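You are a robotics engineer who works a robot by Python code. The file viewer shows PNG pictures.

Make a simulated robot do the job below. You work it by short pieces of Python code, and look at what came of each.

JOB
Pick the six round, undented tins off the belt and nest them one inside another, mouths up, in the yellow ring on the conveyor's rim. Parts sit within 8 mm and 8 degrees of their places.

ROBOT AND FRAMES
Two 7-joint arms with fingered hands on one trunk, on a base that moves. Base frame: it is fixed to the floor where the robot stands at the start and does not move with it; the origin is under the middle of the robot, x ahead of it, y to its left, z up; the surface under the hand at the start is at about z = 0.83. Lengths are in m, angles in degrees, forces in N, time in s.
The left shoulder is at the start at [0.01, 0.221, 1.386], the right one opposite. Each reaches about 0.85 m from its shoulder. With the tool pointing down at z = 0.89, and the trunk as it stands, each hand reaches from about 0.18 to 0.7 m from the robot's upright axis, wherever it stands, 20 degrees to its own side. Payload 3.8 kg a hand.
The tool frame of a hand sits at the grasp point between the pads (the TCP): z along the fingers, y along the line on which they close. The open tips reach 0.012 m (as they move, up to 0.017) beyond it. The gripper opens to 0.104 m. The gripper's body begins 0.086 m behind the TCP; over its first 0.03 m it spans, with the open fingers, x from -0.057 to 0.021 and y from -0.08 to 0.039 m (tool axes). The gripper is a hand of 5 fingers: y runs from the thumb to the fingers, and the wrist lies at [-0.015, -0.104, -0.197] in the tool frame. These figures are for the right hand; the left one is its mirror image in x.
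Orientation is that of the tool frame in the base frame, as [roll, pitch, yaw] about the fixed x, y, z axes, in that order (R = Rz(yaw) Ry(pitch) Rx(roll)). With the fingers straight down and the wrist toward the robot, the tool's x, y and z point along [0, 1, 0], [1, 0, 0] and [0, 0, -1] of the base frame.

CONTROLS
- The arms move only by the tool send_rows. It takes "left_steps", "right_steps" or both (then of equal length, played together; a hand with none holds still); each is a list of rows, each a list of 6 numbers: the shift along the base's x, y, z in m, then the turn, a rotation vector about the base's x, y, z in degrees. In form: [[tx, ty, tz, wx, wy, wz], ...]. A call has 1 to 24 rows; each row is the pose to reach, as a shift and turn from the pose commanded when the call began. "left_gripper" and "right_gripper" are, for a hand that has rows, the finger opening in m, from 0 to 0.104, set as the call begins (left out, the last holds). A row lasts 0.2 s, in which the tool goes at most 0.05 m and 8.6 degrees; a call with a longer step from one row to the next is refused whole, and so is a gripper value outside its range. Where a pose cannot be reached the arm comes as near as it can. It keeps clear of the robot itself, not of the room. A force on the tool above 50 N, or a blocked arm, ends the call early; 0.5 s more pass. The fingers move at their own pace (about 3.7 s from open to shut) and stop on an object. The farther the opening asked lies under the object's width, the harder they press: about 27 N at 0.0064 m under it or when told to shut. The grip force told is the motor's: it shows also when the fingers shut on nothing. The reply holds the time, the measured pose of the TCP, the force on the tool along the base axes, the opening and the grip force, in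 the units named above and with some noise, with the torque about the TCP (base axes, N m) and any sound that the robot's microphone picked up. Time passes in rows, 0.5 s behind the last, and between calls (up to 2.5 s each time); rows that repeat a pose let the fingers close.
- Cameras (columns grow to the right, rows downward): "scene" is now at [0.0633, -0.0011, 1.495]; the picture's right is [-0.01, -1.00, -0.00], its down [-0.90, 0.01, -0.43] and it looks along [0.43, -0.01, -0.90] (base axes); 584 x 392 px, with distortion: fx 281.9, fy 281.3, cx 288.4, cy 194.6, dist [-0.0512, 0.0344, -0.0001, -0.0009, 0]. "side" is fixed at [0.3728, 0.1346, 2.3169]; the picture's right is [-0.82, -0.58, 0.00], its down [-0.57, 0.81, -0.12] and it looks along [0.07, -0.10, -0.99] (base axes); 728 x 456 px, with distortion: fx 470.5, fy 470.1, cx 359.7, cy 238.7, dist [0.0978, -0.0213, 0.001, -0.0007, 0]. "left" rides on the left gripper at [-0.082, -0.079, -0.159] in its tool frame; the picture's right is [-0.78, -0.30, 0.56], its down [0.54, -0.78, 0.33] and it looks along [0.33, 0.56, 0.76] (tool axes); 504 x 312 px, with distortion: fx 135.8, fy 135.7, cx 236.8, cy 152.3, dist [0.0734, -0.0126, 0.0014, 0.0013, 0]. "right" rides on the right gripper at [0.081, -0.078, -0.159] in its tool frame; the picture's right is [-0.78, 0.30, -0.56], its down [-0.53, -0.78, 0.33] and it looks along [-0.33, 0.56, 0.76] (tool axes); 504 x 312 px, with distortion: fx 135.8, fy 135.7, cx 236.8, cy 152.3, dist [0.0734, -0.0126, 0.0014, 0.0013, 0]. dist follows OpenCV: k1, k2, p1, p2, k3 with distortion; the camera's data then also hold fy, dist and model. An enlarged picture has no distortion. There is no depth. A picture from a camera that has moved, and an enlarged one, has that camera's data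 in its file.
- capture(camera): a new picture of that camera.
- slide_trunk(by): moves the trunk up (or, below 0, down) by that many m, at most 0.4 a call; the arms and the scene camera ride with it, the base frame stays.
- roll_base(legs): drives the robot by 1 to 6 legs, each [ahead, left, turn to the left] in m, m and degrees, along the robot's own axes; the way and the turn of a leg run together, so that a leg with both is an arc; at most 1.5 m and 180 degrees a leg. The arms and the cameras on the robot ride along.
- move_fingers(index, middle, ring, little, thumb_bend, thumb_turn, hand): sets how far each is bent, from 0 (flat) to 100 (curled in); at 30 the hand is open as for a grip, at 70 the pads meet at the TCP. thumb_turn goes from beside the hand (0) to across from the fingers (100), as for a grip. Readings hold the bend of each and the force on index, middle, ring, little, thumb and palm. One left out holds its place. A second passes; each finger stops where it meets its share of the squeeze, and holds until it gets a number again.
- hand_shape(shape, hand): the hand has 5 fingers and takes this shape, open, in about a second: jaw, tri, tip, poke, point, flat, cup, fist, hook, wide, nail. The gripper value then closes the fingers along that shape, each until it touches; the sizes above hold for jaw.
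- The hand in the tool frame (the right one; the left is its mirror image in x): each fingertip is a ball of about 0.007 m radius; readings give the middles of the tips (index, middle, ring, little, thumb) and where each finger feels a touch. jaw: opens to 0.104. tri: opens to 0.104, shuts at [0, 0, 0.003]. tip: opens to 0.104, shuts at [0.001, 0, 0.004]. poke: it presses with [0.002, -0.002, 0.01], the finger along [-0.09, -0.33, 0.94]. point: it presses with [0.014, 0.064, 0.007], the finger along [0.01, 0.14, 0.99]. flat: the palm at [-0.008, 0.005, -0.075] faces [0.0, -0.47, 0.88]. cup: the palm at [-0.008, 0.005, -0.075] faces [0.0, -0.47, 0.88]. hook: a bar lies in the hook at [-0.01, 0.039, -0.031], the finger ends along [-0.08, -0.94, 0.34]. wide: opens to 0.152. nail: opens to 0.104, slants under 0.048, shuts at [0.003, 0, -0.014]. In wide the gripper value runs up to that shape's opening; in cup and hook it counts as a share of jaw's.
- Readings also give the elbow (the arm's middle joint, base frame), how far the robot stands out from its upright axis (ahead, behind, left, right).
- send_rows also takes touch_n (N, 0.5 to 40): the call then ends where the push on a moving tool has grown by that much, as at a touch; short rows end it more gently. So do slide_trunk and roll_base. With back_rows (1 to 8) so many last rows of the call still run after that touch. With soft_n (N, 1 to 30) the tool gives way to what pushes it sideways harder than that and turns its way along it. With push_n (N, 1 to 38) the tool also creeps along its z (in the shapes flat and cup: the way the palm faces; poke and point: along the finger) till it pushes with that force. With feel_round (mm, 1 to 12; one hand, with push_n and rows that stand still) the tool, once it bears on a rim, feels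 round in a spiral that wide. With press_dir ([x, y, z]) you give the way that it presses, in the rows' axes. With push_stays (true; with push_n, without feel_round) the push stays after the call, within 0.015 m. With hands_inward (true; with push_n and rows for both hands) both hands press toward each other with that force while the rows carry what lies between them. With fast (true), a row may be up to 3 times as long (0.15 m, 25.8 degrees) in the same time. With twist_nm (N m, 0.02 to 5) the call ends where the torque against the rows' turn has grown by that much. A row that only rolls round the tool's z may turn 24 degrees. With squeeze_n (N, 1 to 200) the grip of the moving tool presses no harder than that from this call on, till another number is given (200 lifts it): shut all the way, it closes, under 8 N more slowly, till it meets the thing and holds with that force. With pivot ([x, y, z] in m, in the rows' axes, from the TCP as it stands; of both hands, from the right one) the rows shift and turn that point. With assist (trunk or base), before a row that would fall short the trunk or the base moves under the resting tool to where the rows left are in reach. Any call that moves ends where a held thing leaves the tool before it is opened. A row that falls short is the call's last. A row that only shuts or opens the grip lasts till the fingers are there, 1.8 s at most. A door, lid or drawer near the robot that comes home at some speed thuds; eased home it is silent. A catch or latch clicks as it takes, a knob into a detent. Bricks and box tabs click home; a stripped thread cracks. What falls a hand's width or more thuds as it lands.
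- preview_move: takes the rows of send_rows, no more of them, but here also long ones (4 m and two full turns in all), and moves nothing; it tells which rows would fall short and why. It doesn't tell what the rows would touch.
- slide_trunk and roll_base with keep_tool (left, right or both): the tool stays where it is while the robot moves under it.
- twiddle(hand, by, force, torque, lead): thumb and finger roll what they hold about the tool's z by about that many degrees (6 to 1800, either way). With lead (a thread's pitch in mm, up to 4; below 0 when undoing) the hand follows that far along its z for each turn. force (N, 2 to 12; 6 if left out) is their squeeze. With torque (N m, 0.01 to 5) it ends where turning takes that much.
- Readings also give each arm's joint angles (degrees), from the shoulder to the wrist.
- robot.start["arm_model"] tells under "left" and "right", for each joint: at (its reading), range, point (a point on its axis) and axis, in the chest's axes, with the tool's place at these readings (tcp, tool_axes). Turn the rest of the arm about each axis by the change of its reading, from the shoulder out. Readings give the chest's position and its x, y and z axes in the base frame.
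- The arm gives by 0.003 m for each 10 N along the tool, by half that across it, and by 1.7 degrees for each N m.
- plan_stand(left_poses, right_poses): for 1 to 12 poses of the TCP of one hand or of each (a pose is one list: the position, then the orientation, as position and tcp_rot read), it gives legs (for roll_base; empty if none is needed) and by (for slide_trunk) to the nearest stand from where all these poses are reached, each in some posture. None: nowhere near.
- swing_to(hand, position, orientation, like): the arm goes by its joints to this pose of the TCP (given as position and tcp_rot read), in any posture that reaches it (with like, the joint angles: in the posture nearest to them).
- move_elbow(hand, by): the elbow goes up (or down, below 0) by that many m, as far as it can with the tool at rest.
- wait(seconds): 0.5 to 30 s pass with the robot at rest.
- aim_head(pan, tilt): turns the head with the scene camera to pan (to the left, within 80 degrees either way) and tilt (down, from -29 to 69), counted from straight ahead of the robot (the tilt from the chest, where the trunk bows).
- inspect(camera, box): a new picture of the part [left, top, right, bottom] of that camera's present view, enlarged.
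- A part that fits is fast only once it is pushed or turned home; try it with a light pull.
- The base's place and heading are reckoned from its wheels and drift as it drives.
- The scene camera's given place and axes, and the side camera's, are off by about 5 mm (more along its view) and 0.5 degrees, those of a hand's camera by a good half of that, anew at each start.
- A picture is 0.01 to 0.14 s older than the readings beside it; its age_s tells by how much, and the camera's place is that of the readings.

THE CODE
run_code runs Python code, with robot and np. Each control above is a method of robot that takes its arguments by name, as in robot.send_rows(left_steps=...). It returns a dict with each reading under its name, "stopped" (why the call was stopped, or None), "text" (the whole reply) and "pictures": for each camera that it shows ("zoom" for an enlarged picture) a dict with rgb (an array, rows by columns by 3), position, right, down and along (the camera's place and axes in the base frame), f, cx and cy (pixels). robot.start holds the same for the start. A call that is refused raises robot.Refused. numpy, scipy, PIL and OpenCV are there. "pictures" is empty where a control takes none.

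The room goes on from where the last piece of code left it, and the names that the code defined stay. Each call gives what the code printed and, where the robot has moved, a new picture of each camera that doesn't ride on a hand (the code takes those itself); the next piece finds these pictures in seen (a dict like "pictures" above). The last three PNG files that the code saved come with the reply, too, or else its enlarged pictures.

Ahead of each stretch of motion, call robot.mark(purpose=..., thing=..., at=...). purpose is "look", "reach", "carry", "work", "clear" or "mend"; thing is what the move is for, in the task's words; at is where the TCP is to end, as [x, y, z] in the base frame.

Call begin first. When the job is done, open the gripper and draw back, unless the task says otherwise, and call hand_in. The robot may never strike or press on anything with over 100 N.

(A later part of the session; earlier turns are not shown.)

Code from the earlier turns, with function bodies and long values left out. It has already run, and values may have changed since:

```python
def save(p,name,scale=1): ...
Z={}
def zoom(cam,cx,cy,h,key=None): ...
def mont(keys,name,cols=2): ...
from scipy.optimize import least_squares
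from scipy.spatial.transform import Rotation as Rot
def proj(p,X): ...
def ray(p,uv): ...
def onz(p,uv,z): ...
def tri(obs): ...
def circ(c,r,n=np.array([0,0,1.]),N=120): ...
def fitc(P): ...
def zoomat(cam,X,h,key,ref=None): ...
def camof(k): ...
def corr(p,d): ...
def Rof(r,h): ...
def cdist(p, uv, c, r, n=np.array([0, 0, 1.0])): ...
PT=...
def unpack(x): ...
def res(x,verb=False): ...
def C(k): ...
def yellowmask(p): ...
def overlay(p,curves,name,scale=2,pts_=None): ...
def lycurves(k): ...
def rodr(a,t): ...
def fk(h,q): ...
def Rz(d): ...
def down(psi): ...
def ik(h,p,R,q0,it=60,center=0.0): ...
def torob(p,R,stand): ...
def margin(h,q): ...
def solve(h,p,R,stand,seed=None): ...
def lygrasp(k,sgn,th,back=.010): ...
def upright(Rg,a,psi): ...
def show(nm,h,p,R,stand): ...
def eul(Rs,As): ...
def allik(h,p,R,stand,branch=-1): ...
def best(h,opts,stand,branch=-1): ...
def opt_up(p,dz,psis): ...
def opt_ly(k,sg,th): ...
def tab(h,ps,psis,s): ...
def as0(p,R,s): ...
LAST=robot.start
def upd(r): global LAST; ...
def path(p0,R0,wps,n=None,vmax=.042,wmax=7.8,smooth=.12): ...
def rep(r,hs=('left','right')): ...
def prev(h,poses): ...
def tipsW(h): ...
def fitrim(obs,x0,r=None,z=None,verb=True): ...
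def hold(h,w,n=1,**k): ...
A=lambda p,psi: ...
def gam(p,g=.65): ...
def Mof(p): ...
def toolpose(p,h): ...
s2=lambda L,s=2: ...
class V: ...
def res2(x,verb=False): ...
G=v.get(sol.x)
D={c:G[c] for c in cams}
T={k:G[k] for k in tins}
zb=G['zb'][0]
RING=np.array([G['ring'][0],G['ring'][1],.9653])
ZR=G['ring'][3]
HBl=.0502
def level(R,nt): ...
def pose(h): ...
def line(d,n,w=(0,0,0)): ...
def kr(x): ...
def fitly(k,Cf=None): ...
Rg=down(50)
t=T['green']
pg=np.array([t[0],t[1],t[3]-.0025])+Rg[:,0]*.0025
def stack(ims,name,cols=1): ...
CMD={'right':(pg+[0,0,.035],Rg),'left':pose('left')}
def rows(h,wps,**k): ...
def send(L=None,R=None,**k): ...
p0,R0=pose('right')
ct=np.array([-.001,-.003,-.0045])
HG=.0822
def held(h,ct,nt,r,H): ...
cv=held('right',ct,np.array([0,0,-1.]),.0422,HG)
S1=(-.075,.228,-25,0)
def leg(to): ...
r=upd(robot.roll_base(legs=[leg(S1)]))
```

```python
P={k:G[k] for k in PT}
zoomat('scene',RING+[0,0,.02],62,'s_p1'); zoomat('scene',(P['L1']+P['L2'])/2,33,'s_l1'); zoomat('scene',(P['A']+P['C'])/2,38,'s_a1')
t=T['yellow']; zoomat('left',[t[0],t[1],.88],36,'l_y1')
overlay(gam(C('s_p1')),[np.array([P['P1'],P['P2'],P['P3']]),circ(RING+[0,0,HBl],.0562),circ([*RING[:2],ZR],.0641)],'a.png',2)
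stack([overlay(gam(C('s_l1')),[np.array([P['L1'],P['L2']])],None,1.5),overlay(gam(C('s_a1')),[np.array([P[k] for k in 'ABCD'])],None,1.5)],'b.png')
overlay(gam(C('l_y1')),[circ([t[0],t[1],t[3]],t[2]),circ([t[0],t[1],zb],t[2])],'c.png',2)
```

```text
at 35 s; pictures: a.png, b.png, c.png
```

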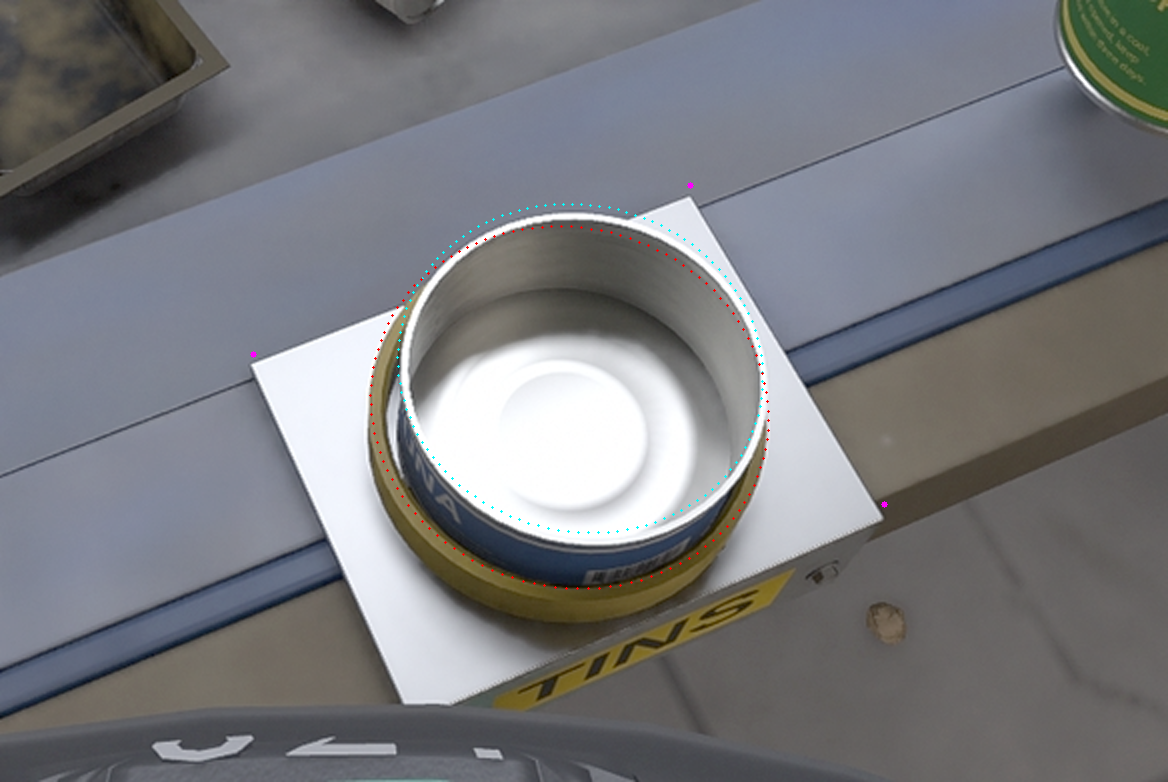

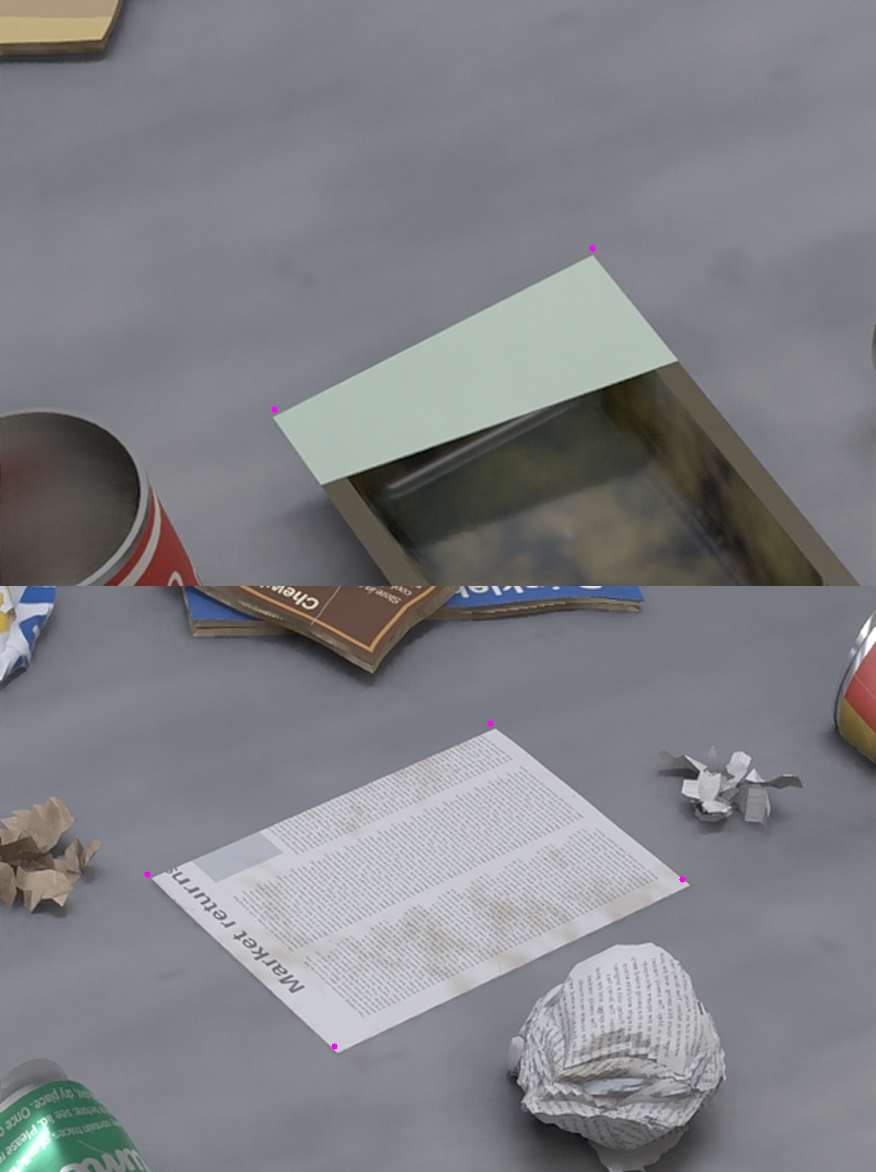

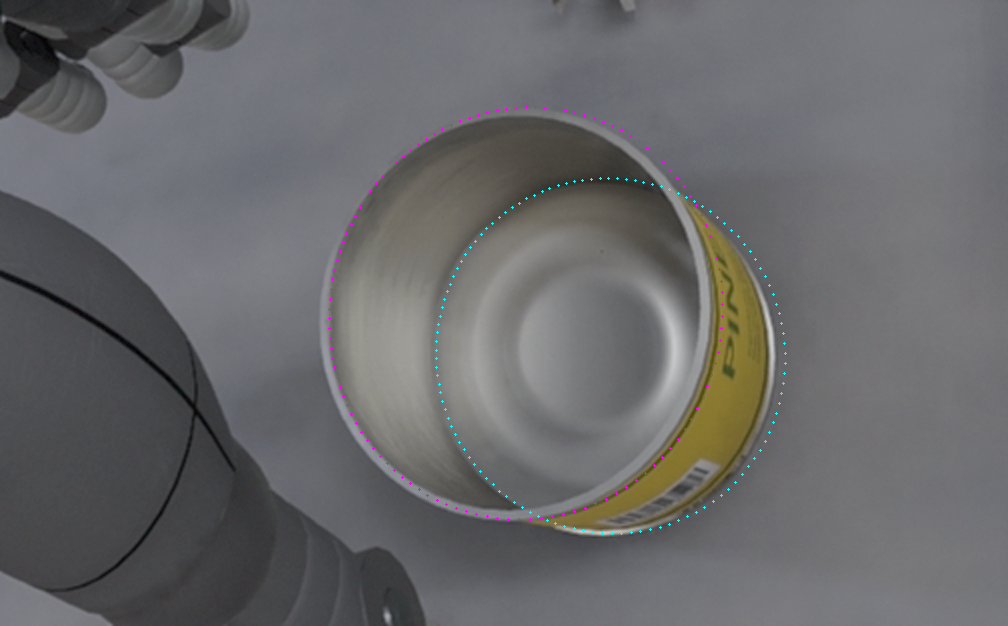

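```python
W2O=np.zeros(3)
def wo(X,w=None):
    w=W2O if w is None else w; return np.asarray(X,float)@Rz(w[2]).T+[w[0],w[1],0]
def C(k):
    p=corr(Z[k],D[camof(k)])
    if camof(k)=='side':
        p['position']=wo(p['position'])
        for a in('right','down','along'): p[a]=Rz(W2O[2])@p[a]
    return p
def reloc(obs,cobs=()):
    f=lambda w:np.concatenate([proj(C(a),wo(P[k],w))[0]-u for a,k,u in obs]+[cdist(C(a),u,wo(c,w),r) for a,u,c,r in cobs])
    s=least_squares(f,W2O,loss='soft_l1',x_scale=[.001,.001,.1]); print(np.round(s.x,4),np.round(s.fun,1)); return s.x
cbl,_=fitrim([(C('d_r1'),s2([(742,215),(990,463),(742,712),(496,463)]))],[.154,.04,1.0155,.056],z=1.0155)
uy=s2([(530,107),(713,300),(505,521),(320,320),(670,178),(375,465)])
W2O=reloc([('s_p1','P1',s2((250,364))),('s_p1','P2',s2((690,197))),('s_p1','P3',s2((884,518))),('s_l1','L1',s2((272,417),1.5)),('s_l1','L2',s2((592,255),1.5))]+[('s_a1',k,s2((u[0],u[1]-586),1.5)) for k,u in zip('ABCD',[(150,879),(338,1053),(689,885),(495,728)])],[('l_y1',uy,[t[0],t[1],t[3]],t[2])])
cy_,_=fitrim([(C('l_y1'),uy)],[t[0],t[1],t[3],t[2]],z=t[3]); print(wo([t[0],t[1],t[3]]))
fitrim([(C('s_p1'),s2([(570,212),(769,395),(600,544),(399,365)]))],[.154,.04,1.0155,.056],z=1.0155); print(wo(cbl),wo(RING))
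CMD={h:pose(h) for h in('left','right')}
Rg=down(12); pg=(cy_+wo([t[0],t[1],t[3]]))/2-[0,0,.005]-Rg[:,0]*.004
robot.mark(purpose='reach',thing='yellow tin',at=pg.tolist())
r=upd(robot.hand_shape(shape='wide',hand='left'))
r=send(L=rows('left',[(pg+[0,0,.03],Rg)],vmax=.025),left_gripper=.124)
```

```text
[0.154  0.0389 1.0155] 0.0564 res [-0.3  0.3 -0.3  0.3]
[-0.0033  0.0039 -0.2503] [-0.6  0.2 -0.9 -0.4 -1.3 -0.3 -0.1 -0.4 -0.5  0.   0.5  0.3 -0.6  0.2
 -1.1  1.1  0.4  0.5  1.7 -1.9 -0.5  2.4  0.   2.3]
[0.6001 0.6586 0.898 ] 0.05 res [-0.1 -0.2 -0.2 -0.4  0.3  0.6]
[0.59923062 0.65757127 0.89802998]
[0.151  0.0408 1.0155] 0.0567 res [-0.3  0.3 -0.3  0.3]
[0.15080073 0.04214781 1.0155    ] [0.15132723 0.04346639 0.9653    ]
t 37.6 stopped None base [-0.076, 0.2377, -24.7] chest [-0.1024, 0.2461, 1.3863] ["left joints allow a turn about the tool's z of: [30.0, -70.0]"]
left {'position': [0.5984, 0.6548, 0.9256], 'tcp_rot': [-179.9, -0.1, 102.0], 'wrist_force': [0.6, 0.4, -0.4], 'grip_width': 0.1235, 'gripper_force': 0.1, 'finger forces': [0.1, 0.1, 0.1, 0.0, 0.1, 0.0], 'bend': [24.0, 25.0, 23.0, 19.0, 0.0, 100.0], 'fingertips': [[-0.0056, 0.069, -0.0029], [0.0107, 0.0686, -0.0022], [0.0279, 0.0709, -0.0056], [0.0428, 0.0656, -0.0263], [-0.0004, -0.0698, -0.0042]], 'joint angles': [13.1, 39.2, 19.7, 54.6, 29.0, -47.8, 2.0], 'elbow': [0.1816, 0.5731, 1.1775]}
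left cmd [0.6005 0.6542 0.923 ] touch None mean None
at 38 s; pictures: scene, side
```

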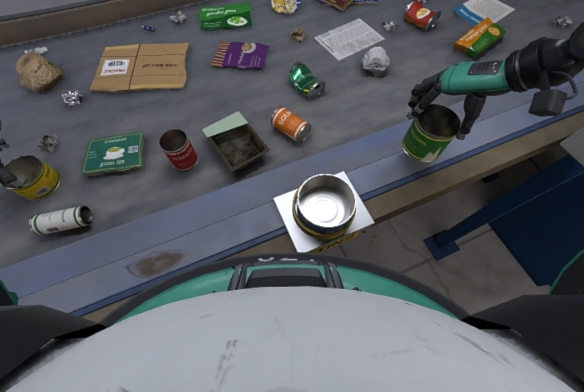

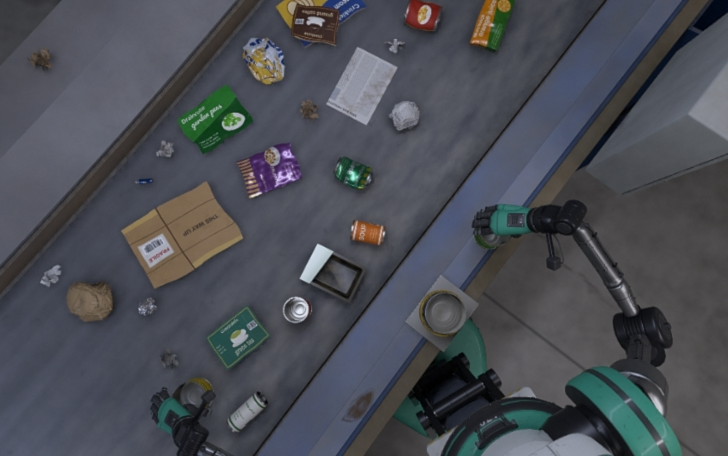

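```python
print(pose('left')[0],pg)
zoomat('left',cy_-[0,0,.02],52,'l_y2'); overlay(gam(C('l_y2')),[circ(cy_,t[2]),circ([*cy_[:2],zb],t[2]),tipsW('left')],'a.png',2)
```

```text
[0.59825708 0.653513   0.9221527 ] [0.60049359 0.65419257 0.89302998]
at 38 s; pictures: a.png
```

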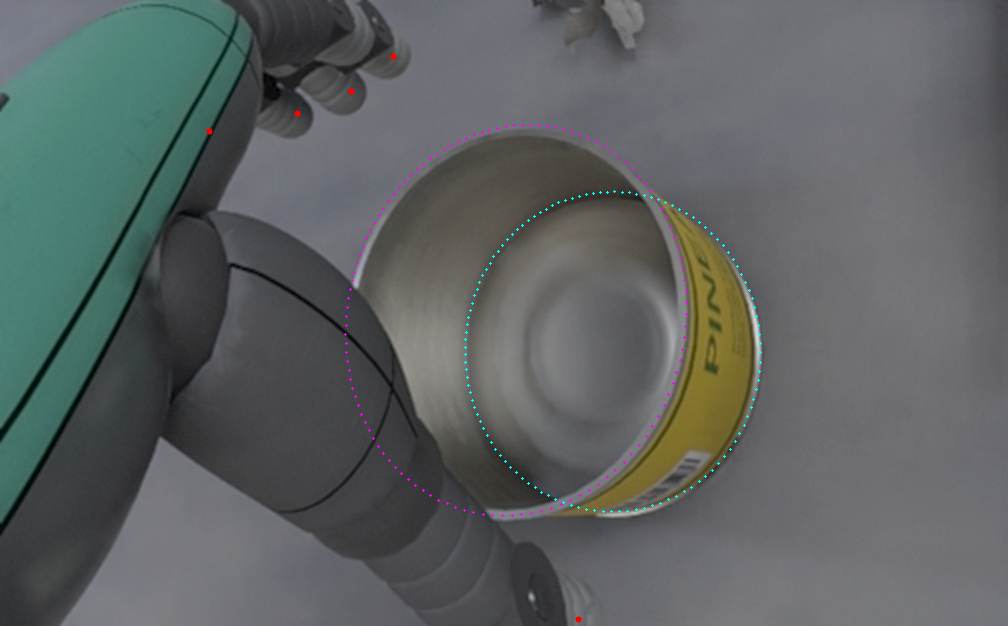

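```python
r=send(L=rows('left',[(pg+[.001,0,-.0005],Rg)],vmax=.011),left_gripper=.116)
r=send(L=np.zeros((3,6)),left_gripper=.084,squeeze_n=8)
zoomat('left',cy_-[0,0,.02],56,'l_y3'); overlay(gam(C('l_y3')),[circ(cy_,t[2]),circ([*cy_[:2],zb],t[2]),tipsW('left')],'a.png',2)
```

```text
t 39.3 stopped None base [-0.076, 0.2377, -24.7] chest [-0.1024, 0.246, 1.3863] ["left joints allow a turn about the tool's z of: [20.0, -60.0]"]
left {'position': [0.6007, 0.6536, 0.8942], 'tcp_rot': [-179.9, -0.2, 102.1], 'wrist_force': [0.4, 0.3, -0.1], 'grip_width': 0.1147, 'gripper_force': 0.1, 'finger forces': [0.1, 0.0, 0.0, 0.0, 0.0, 0.0], 'bend': [28.0, 27.0, 26.0, 22.0, 18.0, 97.0], 'fingertips': [[-0.0059, 0.0641, -0.0001], [0.0112, 0.0652, -0.0005], [0.0272, 0.0662, -0.0026], [0.0434, 0.0627, -0.023], [0.0004, -0.0654, -0.0008]], 'joint angles': [17.2, 38.2, 17.8, 45.7, 29.4, -42.0, -1.3], 'elbow': [0.1904, 0.5597, 1.1819]}
left cmd [0.6015 0.6542 0.8925] touch None mean None
t 41.0 stopped None base [-0.076, 0.2377, -24.7] chest [-0.1026, 0.246, 1.3863] ["left joints allow a turn about the tool's z of: [20.0, -60.0]"]
left {'position': [0.6004, 0.6549, 0.8955], 'tcp_rot': [-179.8, -0.2, 102.0], 'wrist_force': [0.0, -0.7, 1.4], 'grip_width': 0.0923, 'gripper_force': 8.1, 'finger forces': [5.6, 3.0, 0.6, 0.1, 9.4, 0.0], 'bend': [37.0, 36.0, 40.0, 43.0, 22.0, 97.0], 'fingertips': [[-0.0064, 0.0502, 0.0038], [0.0105, 0.0506, 0.0044], [0.0284, 0.0473, 0.0004], [0.0433, 0.0435, -0.0129], [0.0001, -0.0593, 0.0017]], 'joint angles': [17.2, 38.3, 17.8, 45.8, 29.4, -42.2, -1.3], 'elbow': [0.1904, 0.5597, 1.1819]}
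left cmd [0.6015 0.6542 0.8925] touch [[-0.0062, 0.0463, 0.0016], [0.0107, 0.0459, 0.0037], [0.025, 0.0413, -0.0001], None, [-0.0008, -0.0503, -0.0038]] mean [0.0, 0.03, 0.46]
at 41 s; pictures: scene, side, a.png
```

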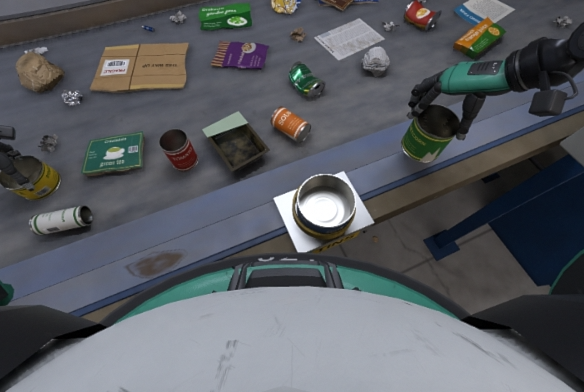

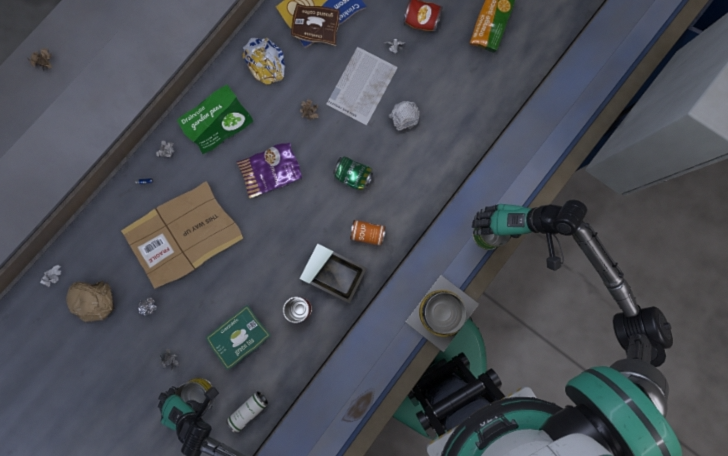

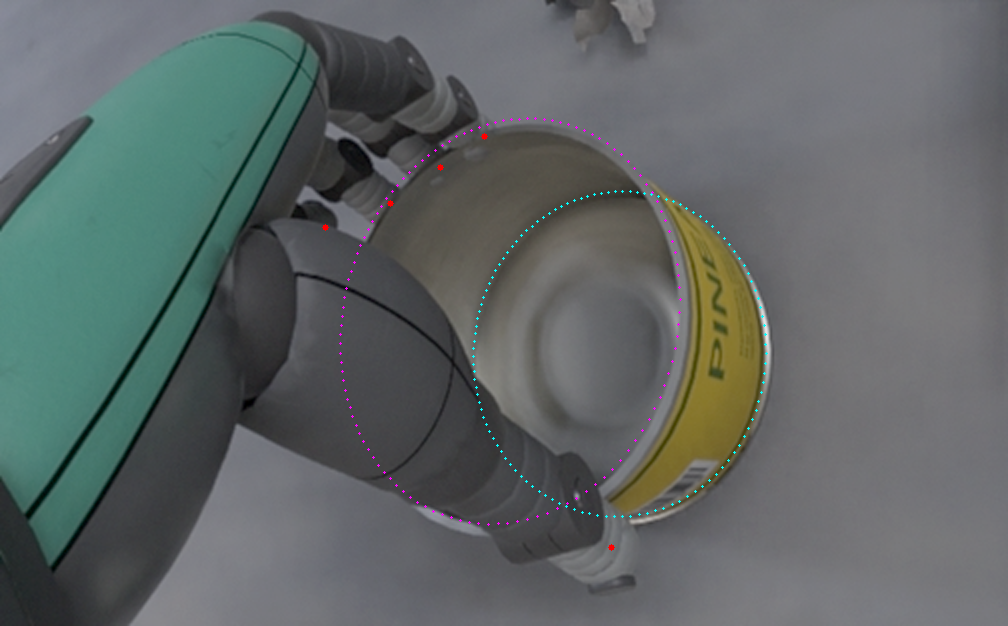

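```python
HY=.0659; ctY=np.array([.0025,-.002,-.0027]); ntY=np.array([0,0,-1.])
CEN=(wo(cbl)+wo(RING))/2; CEN[2]=0; CEN[1]-=.0003; print(CEN)
Rp=down(-100); ph=CEN+[0,0,1.0155+.013+HY]-Rp@ctY
p0,R0=CMD['left']
wps=[(p0+[0,0,.04],R0),(p0+[-.03,-.04,.14],down(2)),([.38,.32,1.1],down(-48)),(ph+[.02,.025,.008],down(-95)),(ph,Rp)]
print(prev('left',wps))
robot.mark(purpose='carry',thing='yellow tin',at=(ph-[0,0,.06]).tolist())
rw=rows('left',wps,vmax=.044,smooth=.08); print(len(rw))
r=send(L=rw)
```

```text
[0.15106398 0.0425071  0.        ]
every row is in reach
left fingertips at the last pose, as now bent (base frame): [[0.133, -0.006, 1.088], [0.15, -0.01, 1.088], [0.167, -0.009, 1.092], [0.183, -0.008, 1.105], [0.158, 0.101, 1.09]]
23
t 46.0 stopped None base [-0.076, 0.2377, -24.7] chest [-0.1023, 0.246, 1.3861] ["left joints allow a turn about the tool's z of: [190.0, -90.0]"]
left {'position': [0.1485, 0.0388, 1.0932], 'tcp_rot': [-179.9, 0.0, -10.0], 'wrist_force': [-0.4, 0.1, -0.1], 'grip_width': 0.0954, 'gripper_force': 8.5, 'finger forces': [5.3, 3.2, 0.8, 0.1, 9.1, 0.1], 'bend': [37.0, 36.0, 40.0, 43.0, 33.0, 98.0], 'fingertips': [[-0.0057, 0.0521, 0.0034], [0.0105, 0.052, 0.0035], [0.0284, 0.0473, 0.0004], [0.0433, 0.0435, -0.0129], [0.0005, -0.0582, 0.0022]], 'joint angles': [20.4, 13.5, -47.9, 124.6, 37.2, -88.9, -9.9], 'elbow': [0.1528, 0.422, 1.1203]}
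left cmd [0.1483 0.041  1.0917] touch [[-0.0062, 0.0463, 0.0018], [0.0109, 0.047, 0.0041], [0.0248, 0.0416, -0.0005], None, [-0.0009, -0.0508, -0.0011]] mean None
at 46 s; pictures: scene, side
```

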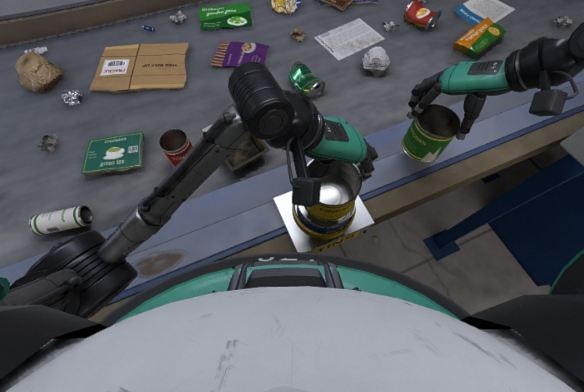

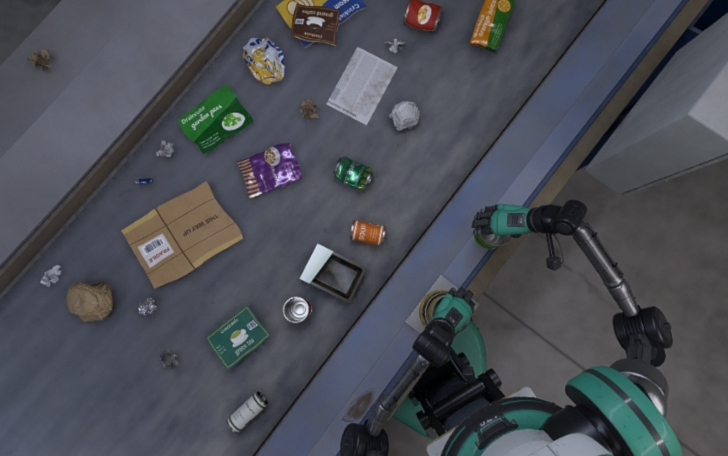

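```python
def look3(h,tag,ct,nt,r,H,extra=(),hs=42,hh=55):
    p0,R0=pose(h); cv=held(h,ct,nt,r,H)[:2]+list(extra); m=p0+R0@(ct-nt*H*.55); print('pose',np.round(p0,4),'cmd',np.round(CMD[h][0],4))
    zoomat('scene',m,hs,'s_'+tag); zoomat(h,m,hh,h[0]+'_'+tag); zoomat('side',m,38,'d_'+tag)
    for k,n in(('s_','a'),(h[0]+'_','b'),('d_','c')): overlay(gam(C(k+tag)),cv,n+'.png',2)
look3('left','y4',ctY,ntY,.0495,HY,[circ(wo(cbl),.0563)])
```

```text
pose [0.148  0.0418 1.0917] cmd [0.1483 0.041  1.0917]
at 46 s; pictures: a.png, b.png, c.png
```

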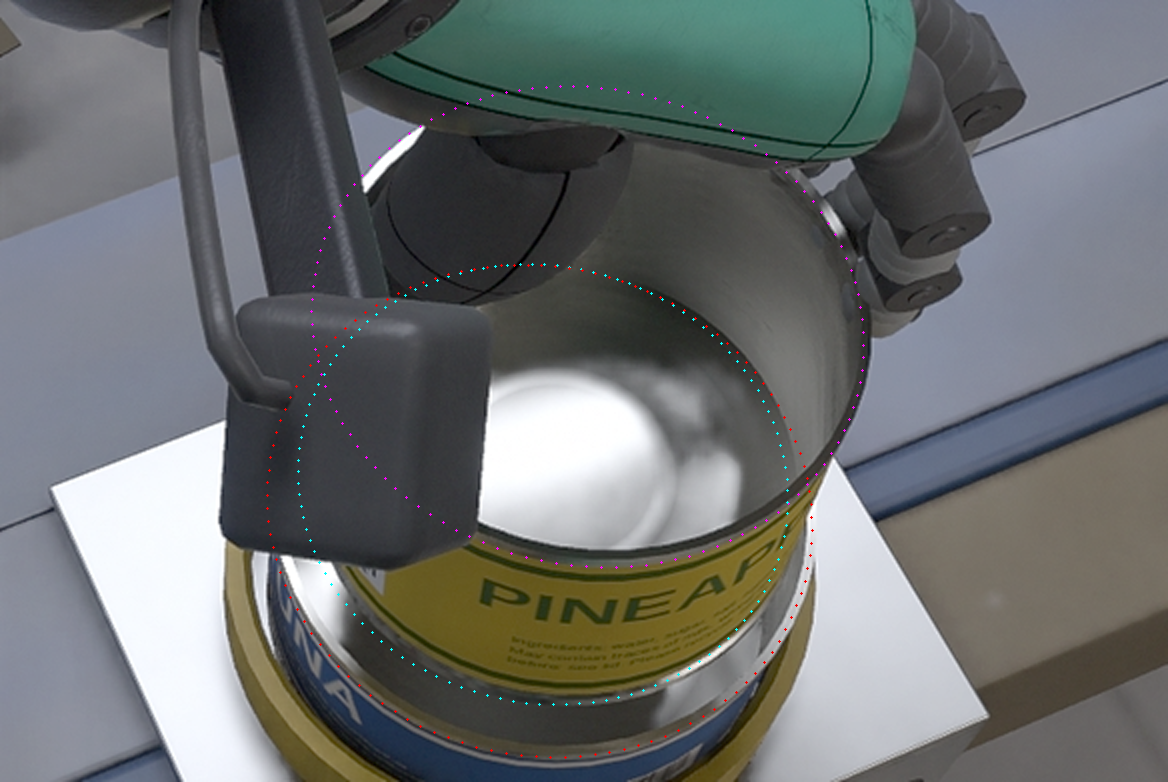

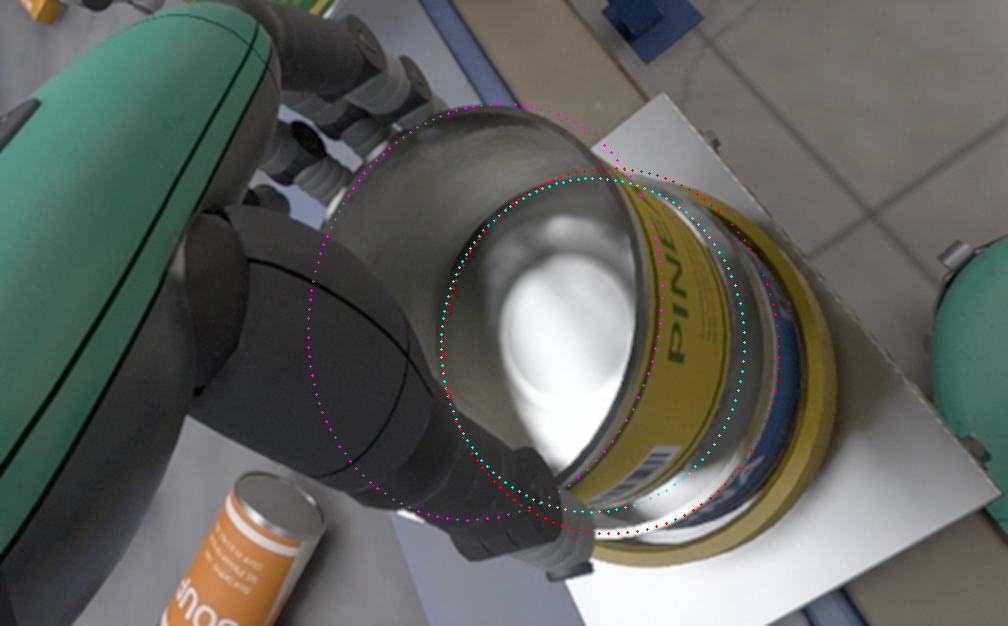

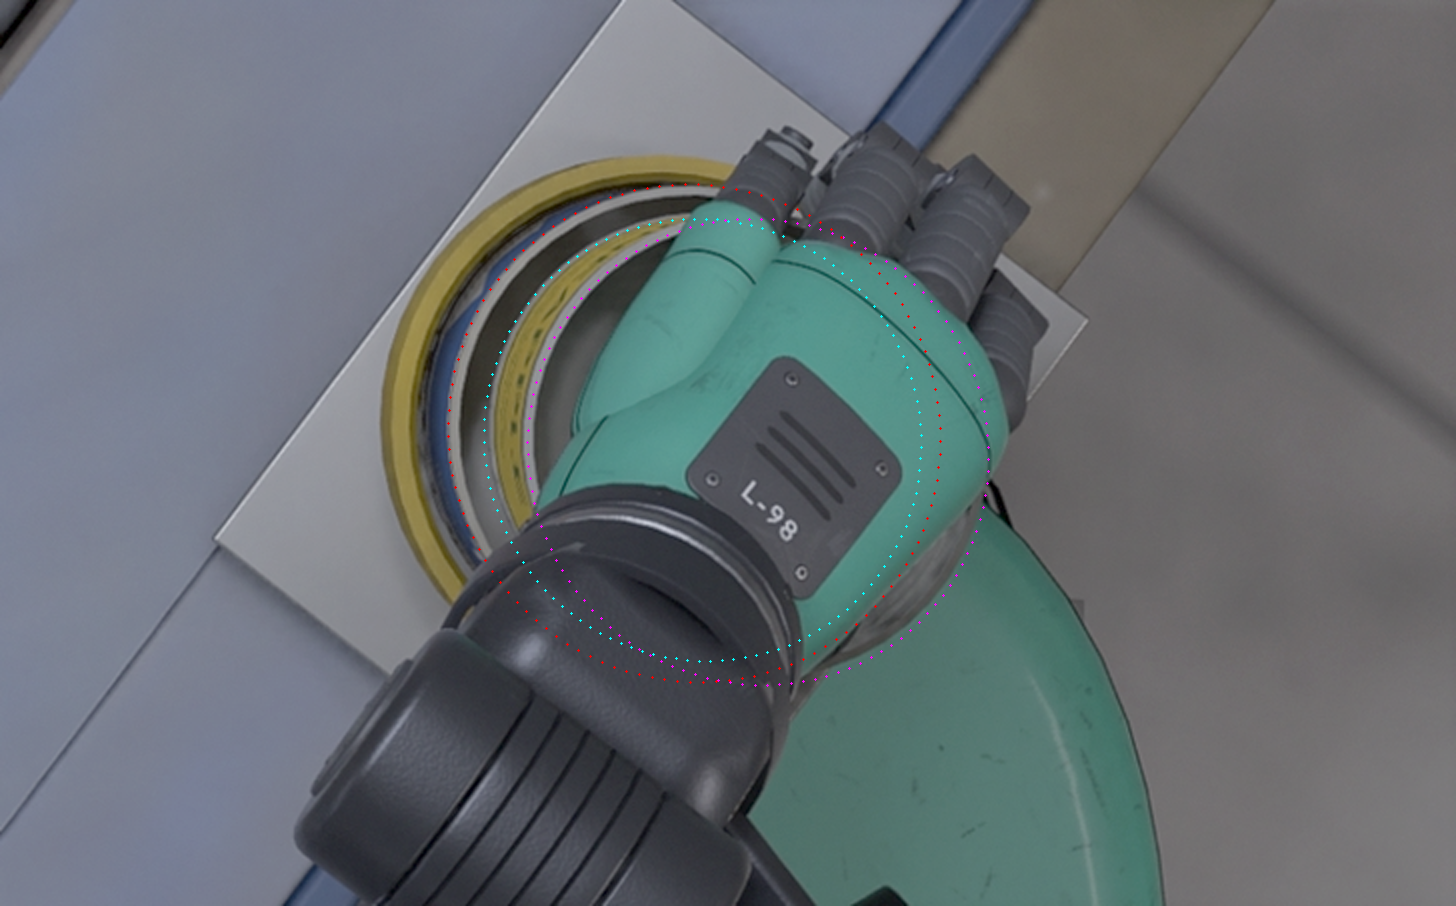

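```python
def fitheld(h,tag,top,botm,ct,nt,r,H,extra=(),touch=True,show=True,sil=None):
    p0,R0=toolpose(Z[h[0]+'_'+tag],h); c0=p0+R0@ct; n0=R0@nt
    tc=[t for t in (LAST.get(h+'_touch') or []) if t]; tc=p0+np.array(tc)@R0.T if touch and len(tc)>1 else None
    def un(x): n=np.r_[x[3:],1]; return x[:3],n/np.linalg.norm(n)
    def f(x):
        c,n=un(x); o=[cdist(C(k+'_'+tag),s2(u),c,r,n) for k,u in top.items()]+[cdist(C(k+'_'+tag),s2(u),c-n*H,r,n) for k,u in botm.items()]
        for k,u in (sil or {}).items():
            p=C(k+'_'+tag); d=np.cross(ray(p,s2(u)),n); d/=np.linalg.norm(d,axis=1,keepdims=True); o.append((np.abs(d@(c-p['position']))-(r-.0008))*p['f']/np.linalg.norm(c-p['position']))
        if tc is not None: d=np.linalg.norm(np.cross(tc-c,n),axis=1); o.append((d-d.mean())/.0008)
        return np.concatenate(o)
    s=least_squares(f,np.r_[c0,n0[:2]/n0[2]],loss='soft_l1',x_scale=[.001]*3+[.02]*2); c,n=un(s.x)
    print('top',np.round(c,4),'bottom',np.round(c-n*H,4),'tilt',np.round(np.degrees(n[:2]),2),'res',np.round(s.fun,1)); ct=R0.T@(c-p0); nt=R0.T@n; print('tool',np.round(ct,4),np.round(nt,3))
    if show:
        for k,nm in(('s_','a'),(h[0]+'_','b'),('d_','c')): overlay(gam(C(k+tag)),[circ(c,r,n),circ(c-n*H,r,n)]+list(extra),nm+'.png',2)
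    return ct,nt
ctY,ntY=fitheld('left','y4',{'s':[(871,345),(835,455),(740,535),(620,563),(490,540),(420,126),(362,185),(830,205)],'l':[(490,104),(592,152),(646,285),(600,465),(340,195),(405,518)],'d':[(524,440),(560,305),(680,222),(950,570),(860,660)]},
 {'s':[(560,702),(440,680),(350,605),(700,672),(780,590)],'l':[(737,335),(700,445),(620,503),(690,215)],'d':[(492,440),(545,285),(670,213)]},ctY,ntY,.0495,HY)
```

```text
top [0.1518 0.0424 1.0934] bottom [0.1498 0.0405 1.0276] tilt [1.68 1.66] res [ 2.8  3.6  2.9  1.2 -0.5  0.9 -2.1  3.  -0.8 -4.6 -5.2  4.2  2.1  7.2
  0.1  3.1  0.7 -1.8  2.  -0.2  3.8  3.4  2.2  1.5 -1.7 -0.9  2.9 -1.4
  0.2 -0.4  0.3 -0.3 -0.  -1.1  1.4]
tool [ 0.0036 -0.0013 -0.0017] [ 0.022 -0.033 -0.999]
at 46 s; pictures: a.png, b.png, c.png
```

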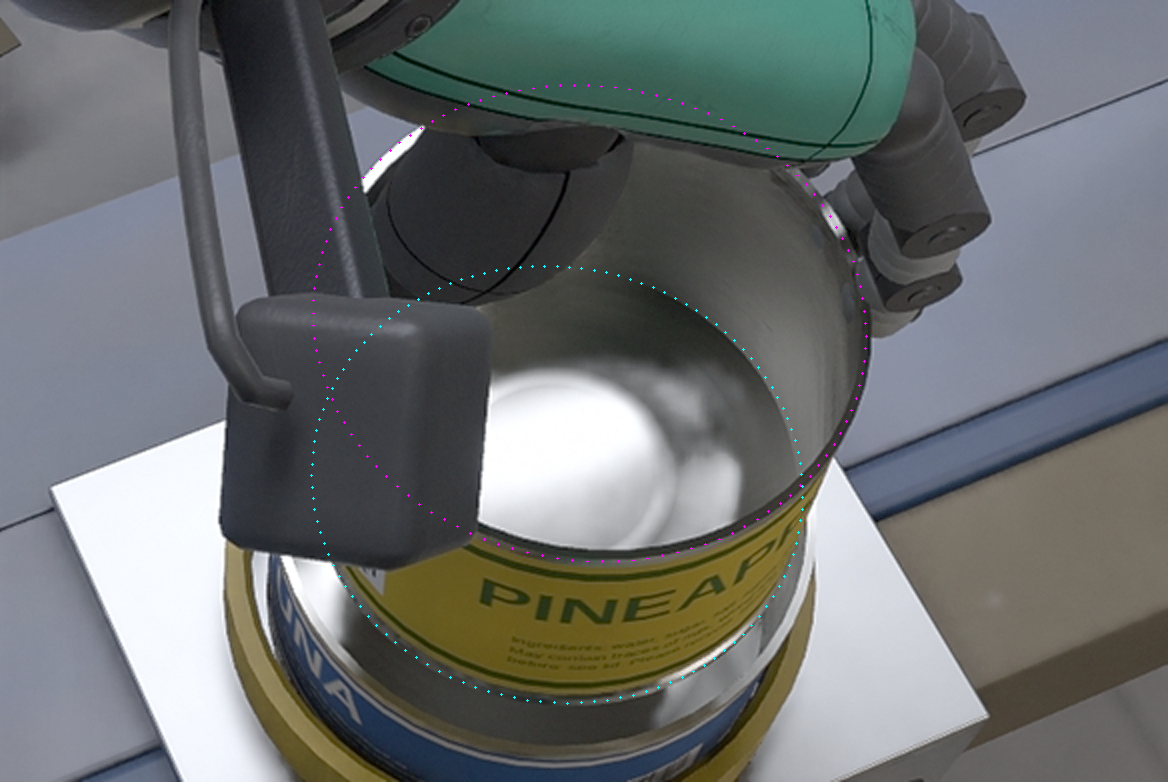

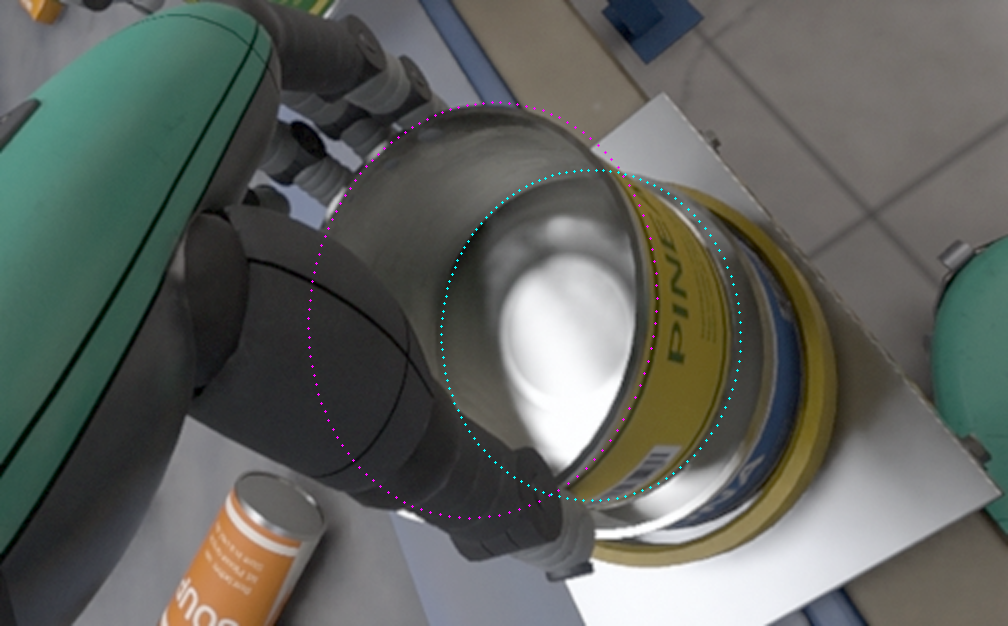

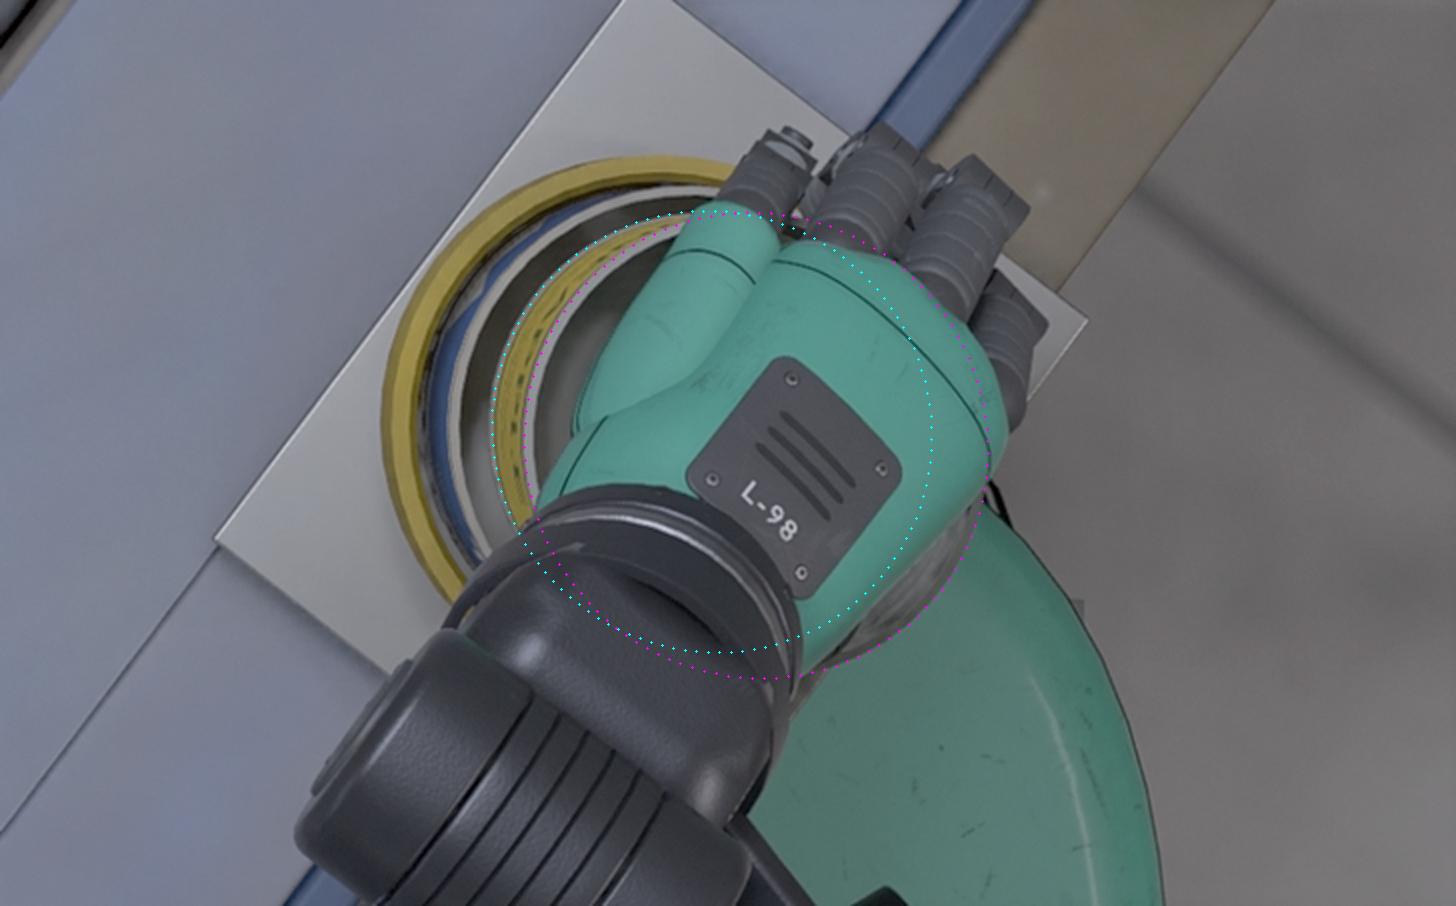

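```python
def target(h,ct,nt,H,zbot,cen=None):
    p0,R0=pose(h); R=level(R0,nt); cen=CEN if cen is None else cen
    return np.array([cen[0],cen[1],zbot])-R@(ct-nt*H),R
robot.mark(purpose='carry',thing='yellow tin',at=target('left',ctY,ntY,HY,.968)[0].tolist())
rw=rows('left',[target('left',ctY,ntY,HY,1.012),target('left',ctY,ntY,HY,.9655)],vmax=.005,wmax=1.2); print(len(rw),np.round(rw[-1],4))
r=send(L=rw,touch_n=3)
p0,R0=pose('left'); print('bottom',p0+R0@(ctY-ntY*HY))
look3('left','y5',ctY,ntY,.0495,HY,[circ(wo(cbl),.0563)],hs=36)
```

```text
15 [-9.0000e-04  1.0000e-03 -6.2100e-02  1.6285e+00 -1.5687e+00  1.5610e-01]
t 49.4 stopped stopped in row 15 (left hand): the force on the tool changed by as much as was asked; the commanded pose now lies on the row's line, as far along as the tool got base [-0.076, 0.2377, -24.7] chest [-0.1023, 0.2455, 1.3861] ["left joints allow a turn about the tool's z of: [190.0, -70.0]", "stopped in row 15 (left hand): the force on the tool changed by as much as was asked; the commanded pose now lies on the row's line, as far along as the tool got"]
left {'position': [0.1484, 0.0418, 1.035], 'tcp_rot': [-178.1, -1.0, -9.8], 'wrist_force': [0.2, 0.2, 0.1], 'grip_width': 0.096, 'gripper_force': 8.1, 'finger forces': [5.2, 3.4, 0.7, 0.0, 9.0, 0.1], 'bend': [37.0, 36.0, 40.0, 43.0, 34.0, 98.0], 'fingertips': [[-0.0057, 0.0521, 0.0034], [0.0105, 0.052, 0.0035], [0.0284, 0.0473, 0.0004], [0.0433, 0.0435, -0.0129], [0.0012, -0.0578, 0.002]], 'joint angles': [16.9, 16.6, -51.5, 120.4, 33.0, -81.3, -12.6], 'elbow': [0.1438, 0.4441, 1.1163]}
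left cmd [0.1469 0.0421 1.0347] touch [[-0.0062, 0.0461, 0.0027], [0.0109, 0.0461, 0.0044], [0.0253, 0.0414, 0.0007], None, [-0.0002, -0.0498, -0.0025]] mean None
bottom [0.1505734  0.04257064 0.97061341]
pose [0.1469 0.0421 1.0347] cmd [0.1469 0.0421 1.0347]
at 49 s; pictures: scene, side, a.png, b.png, c.png
```

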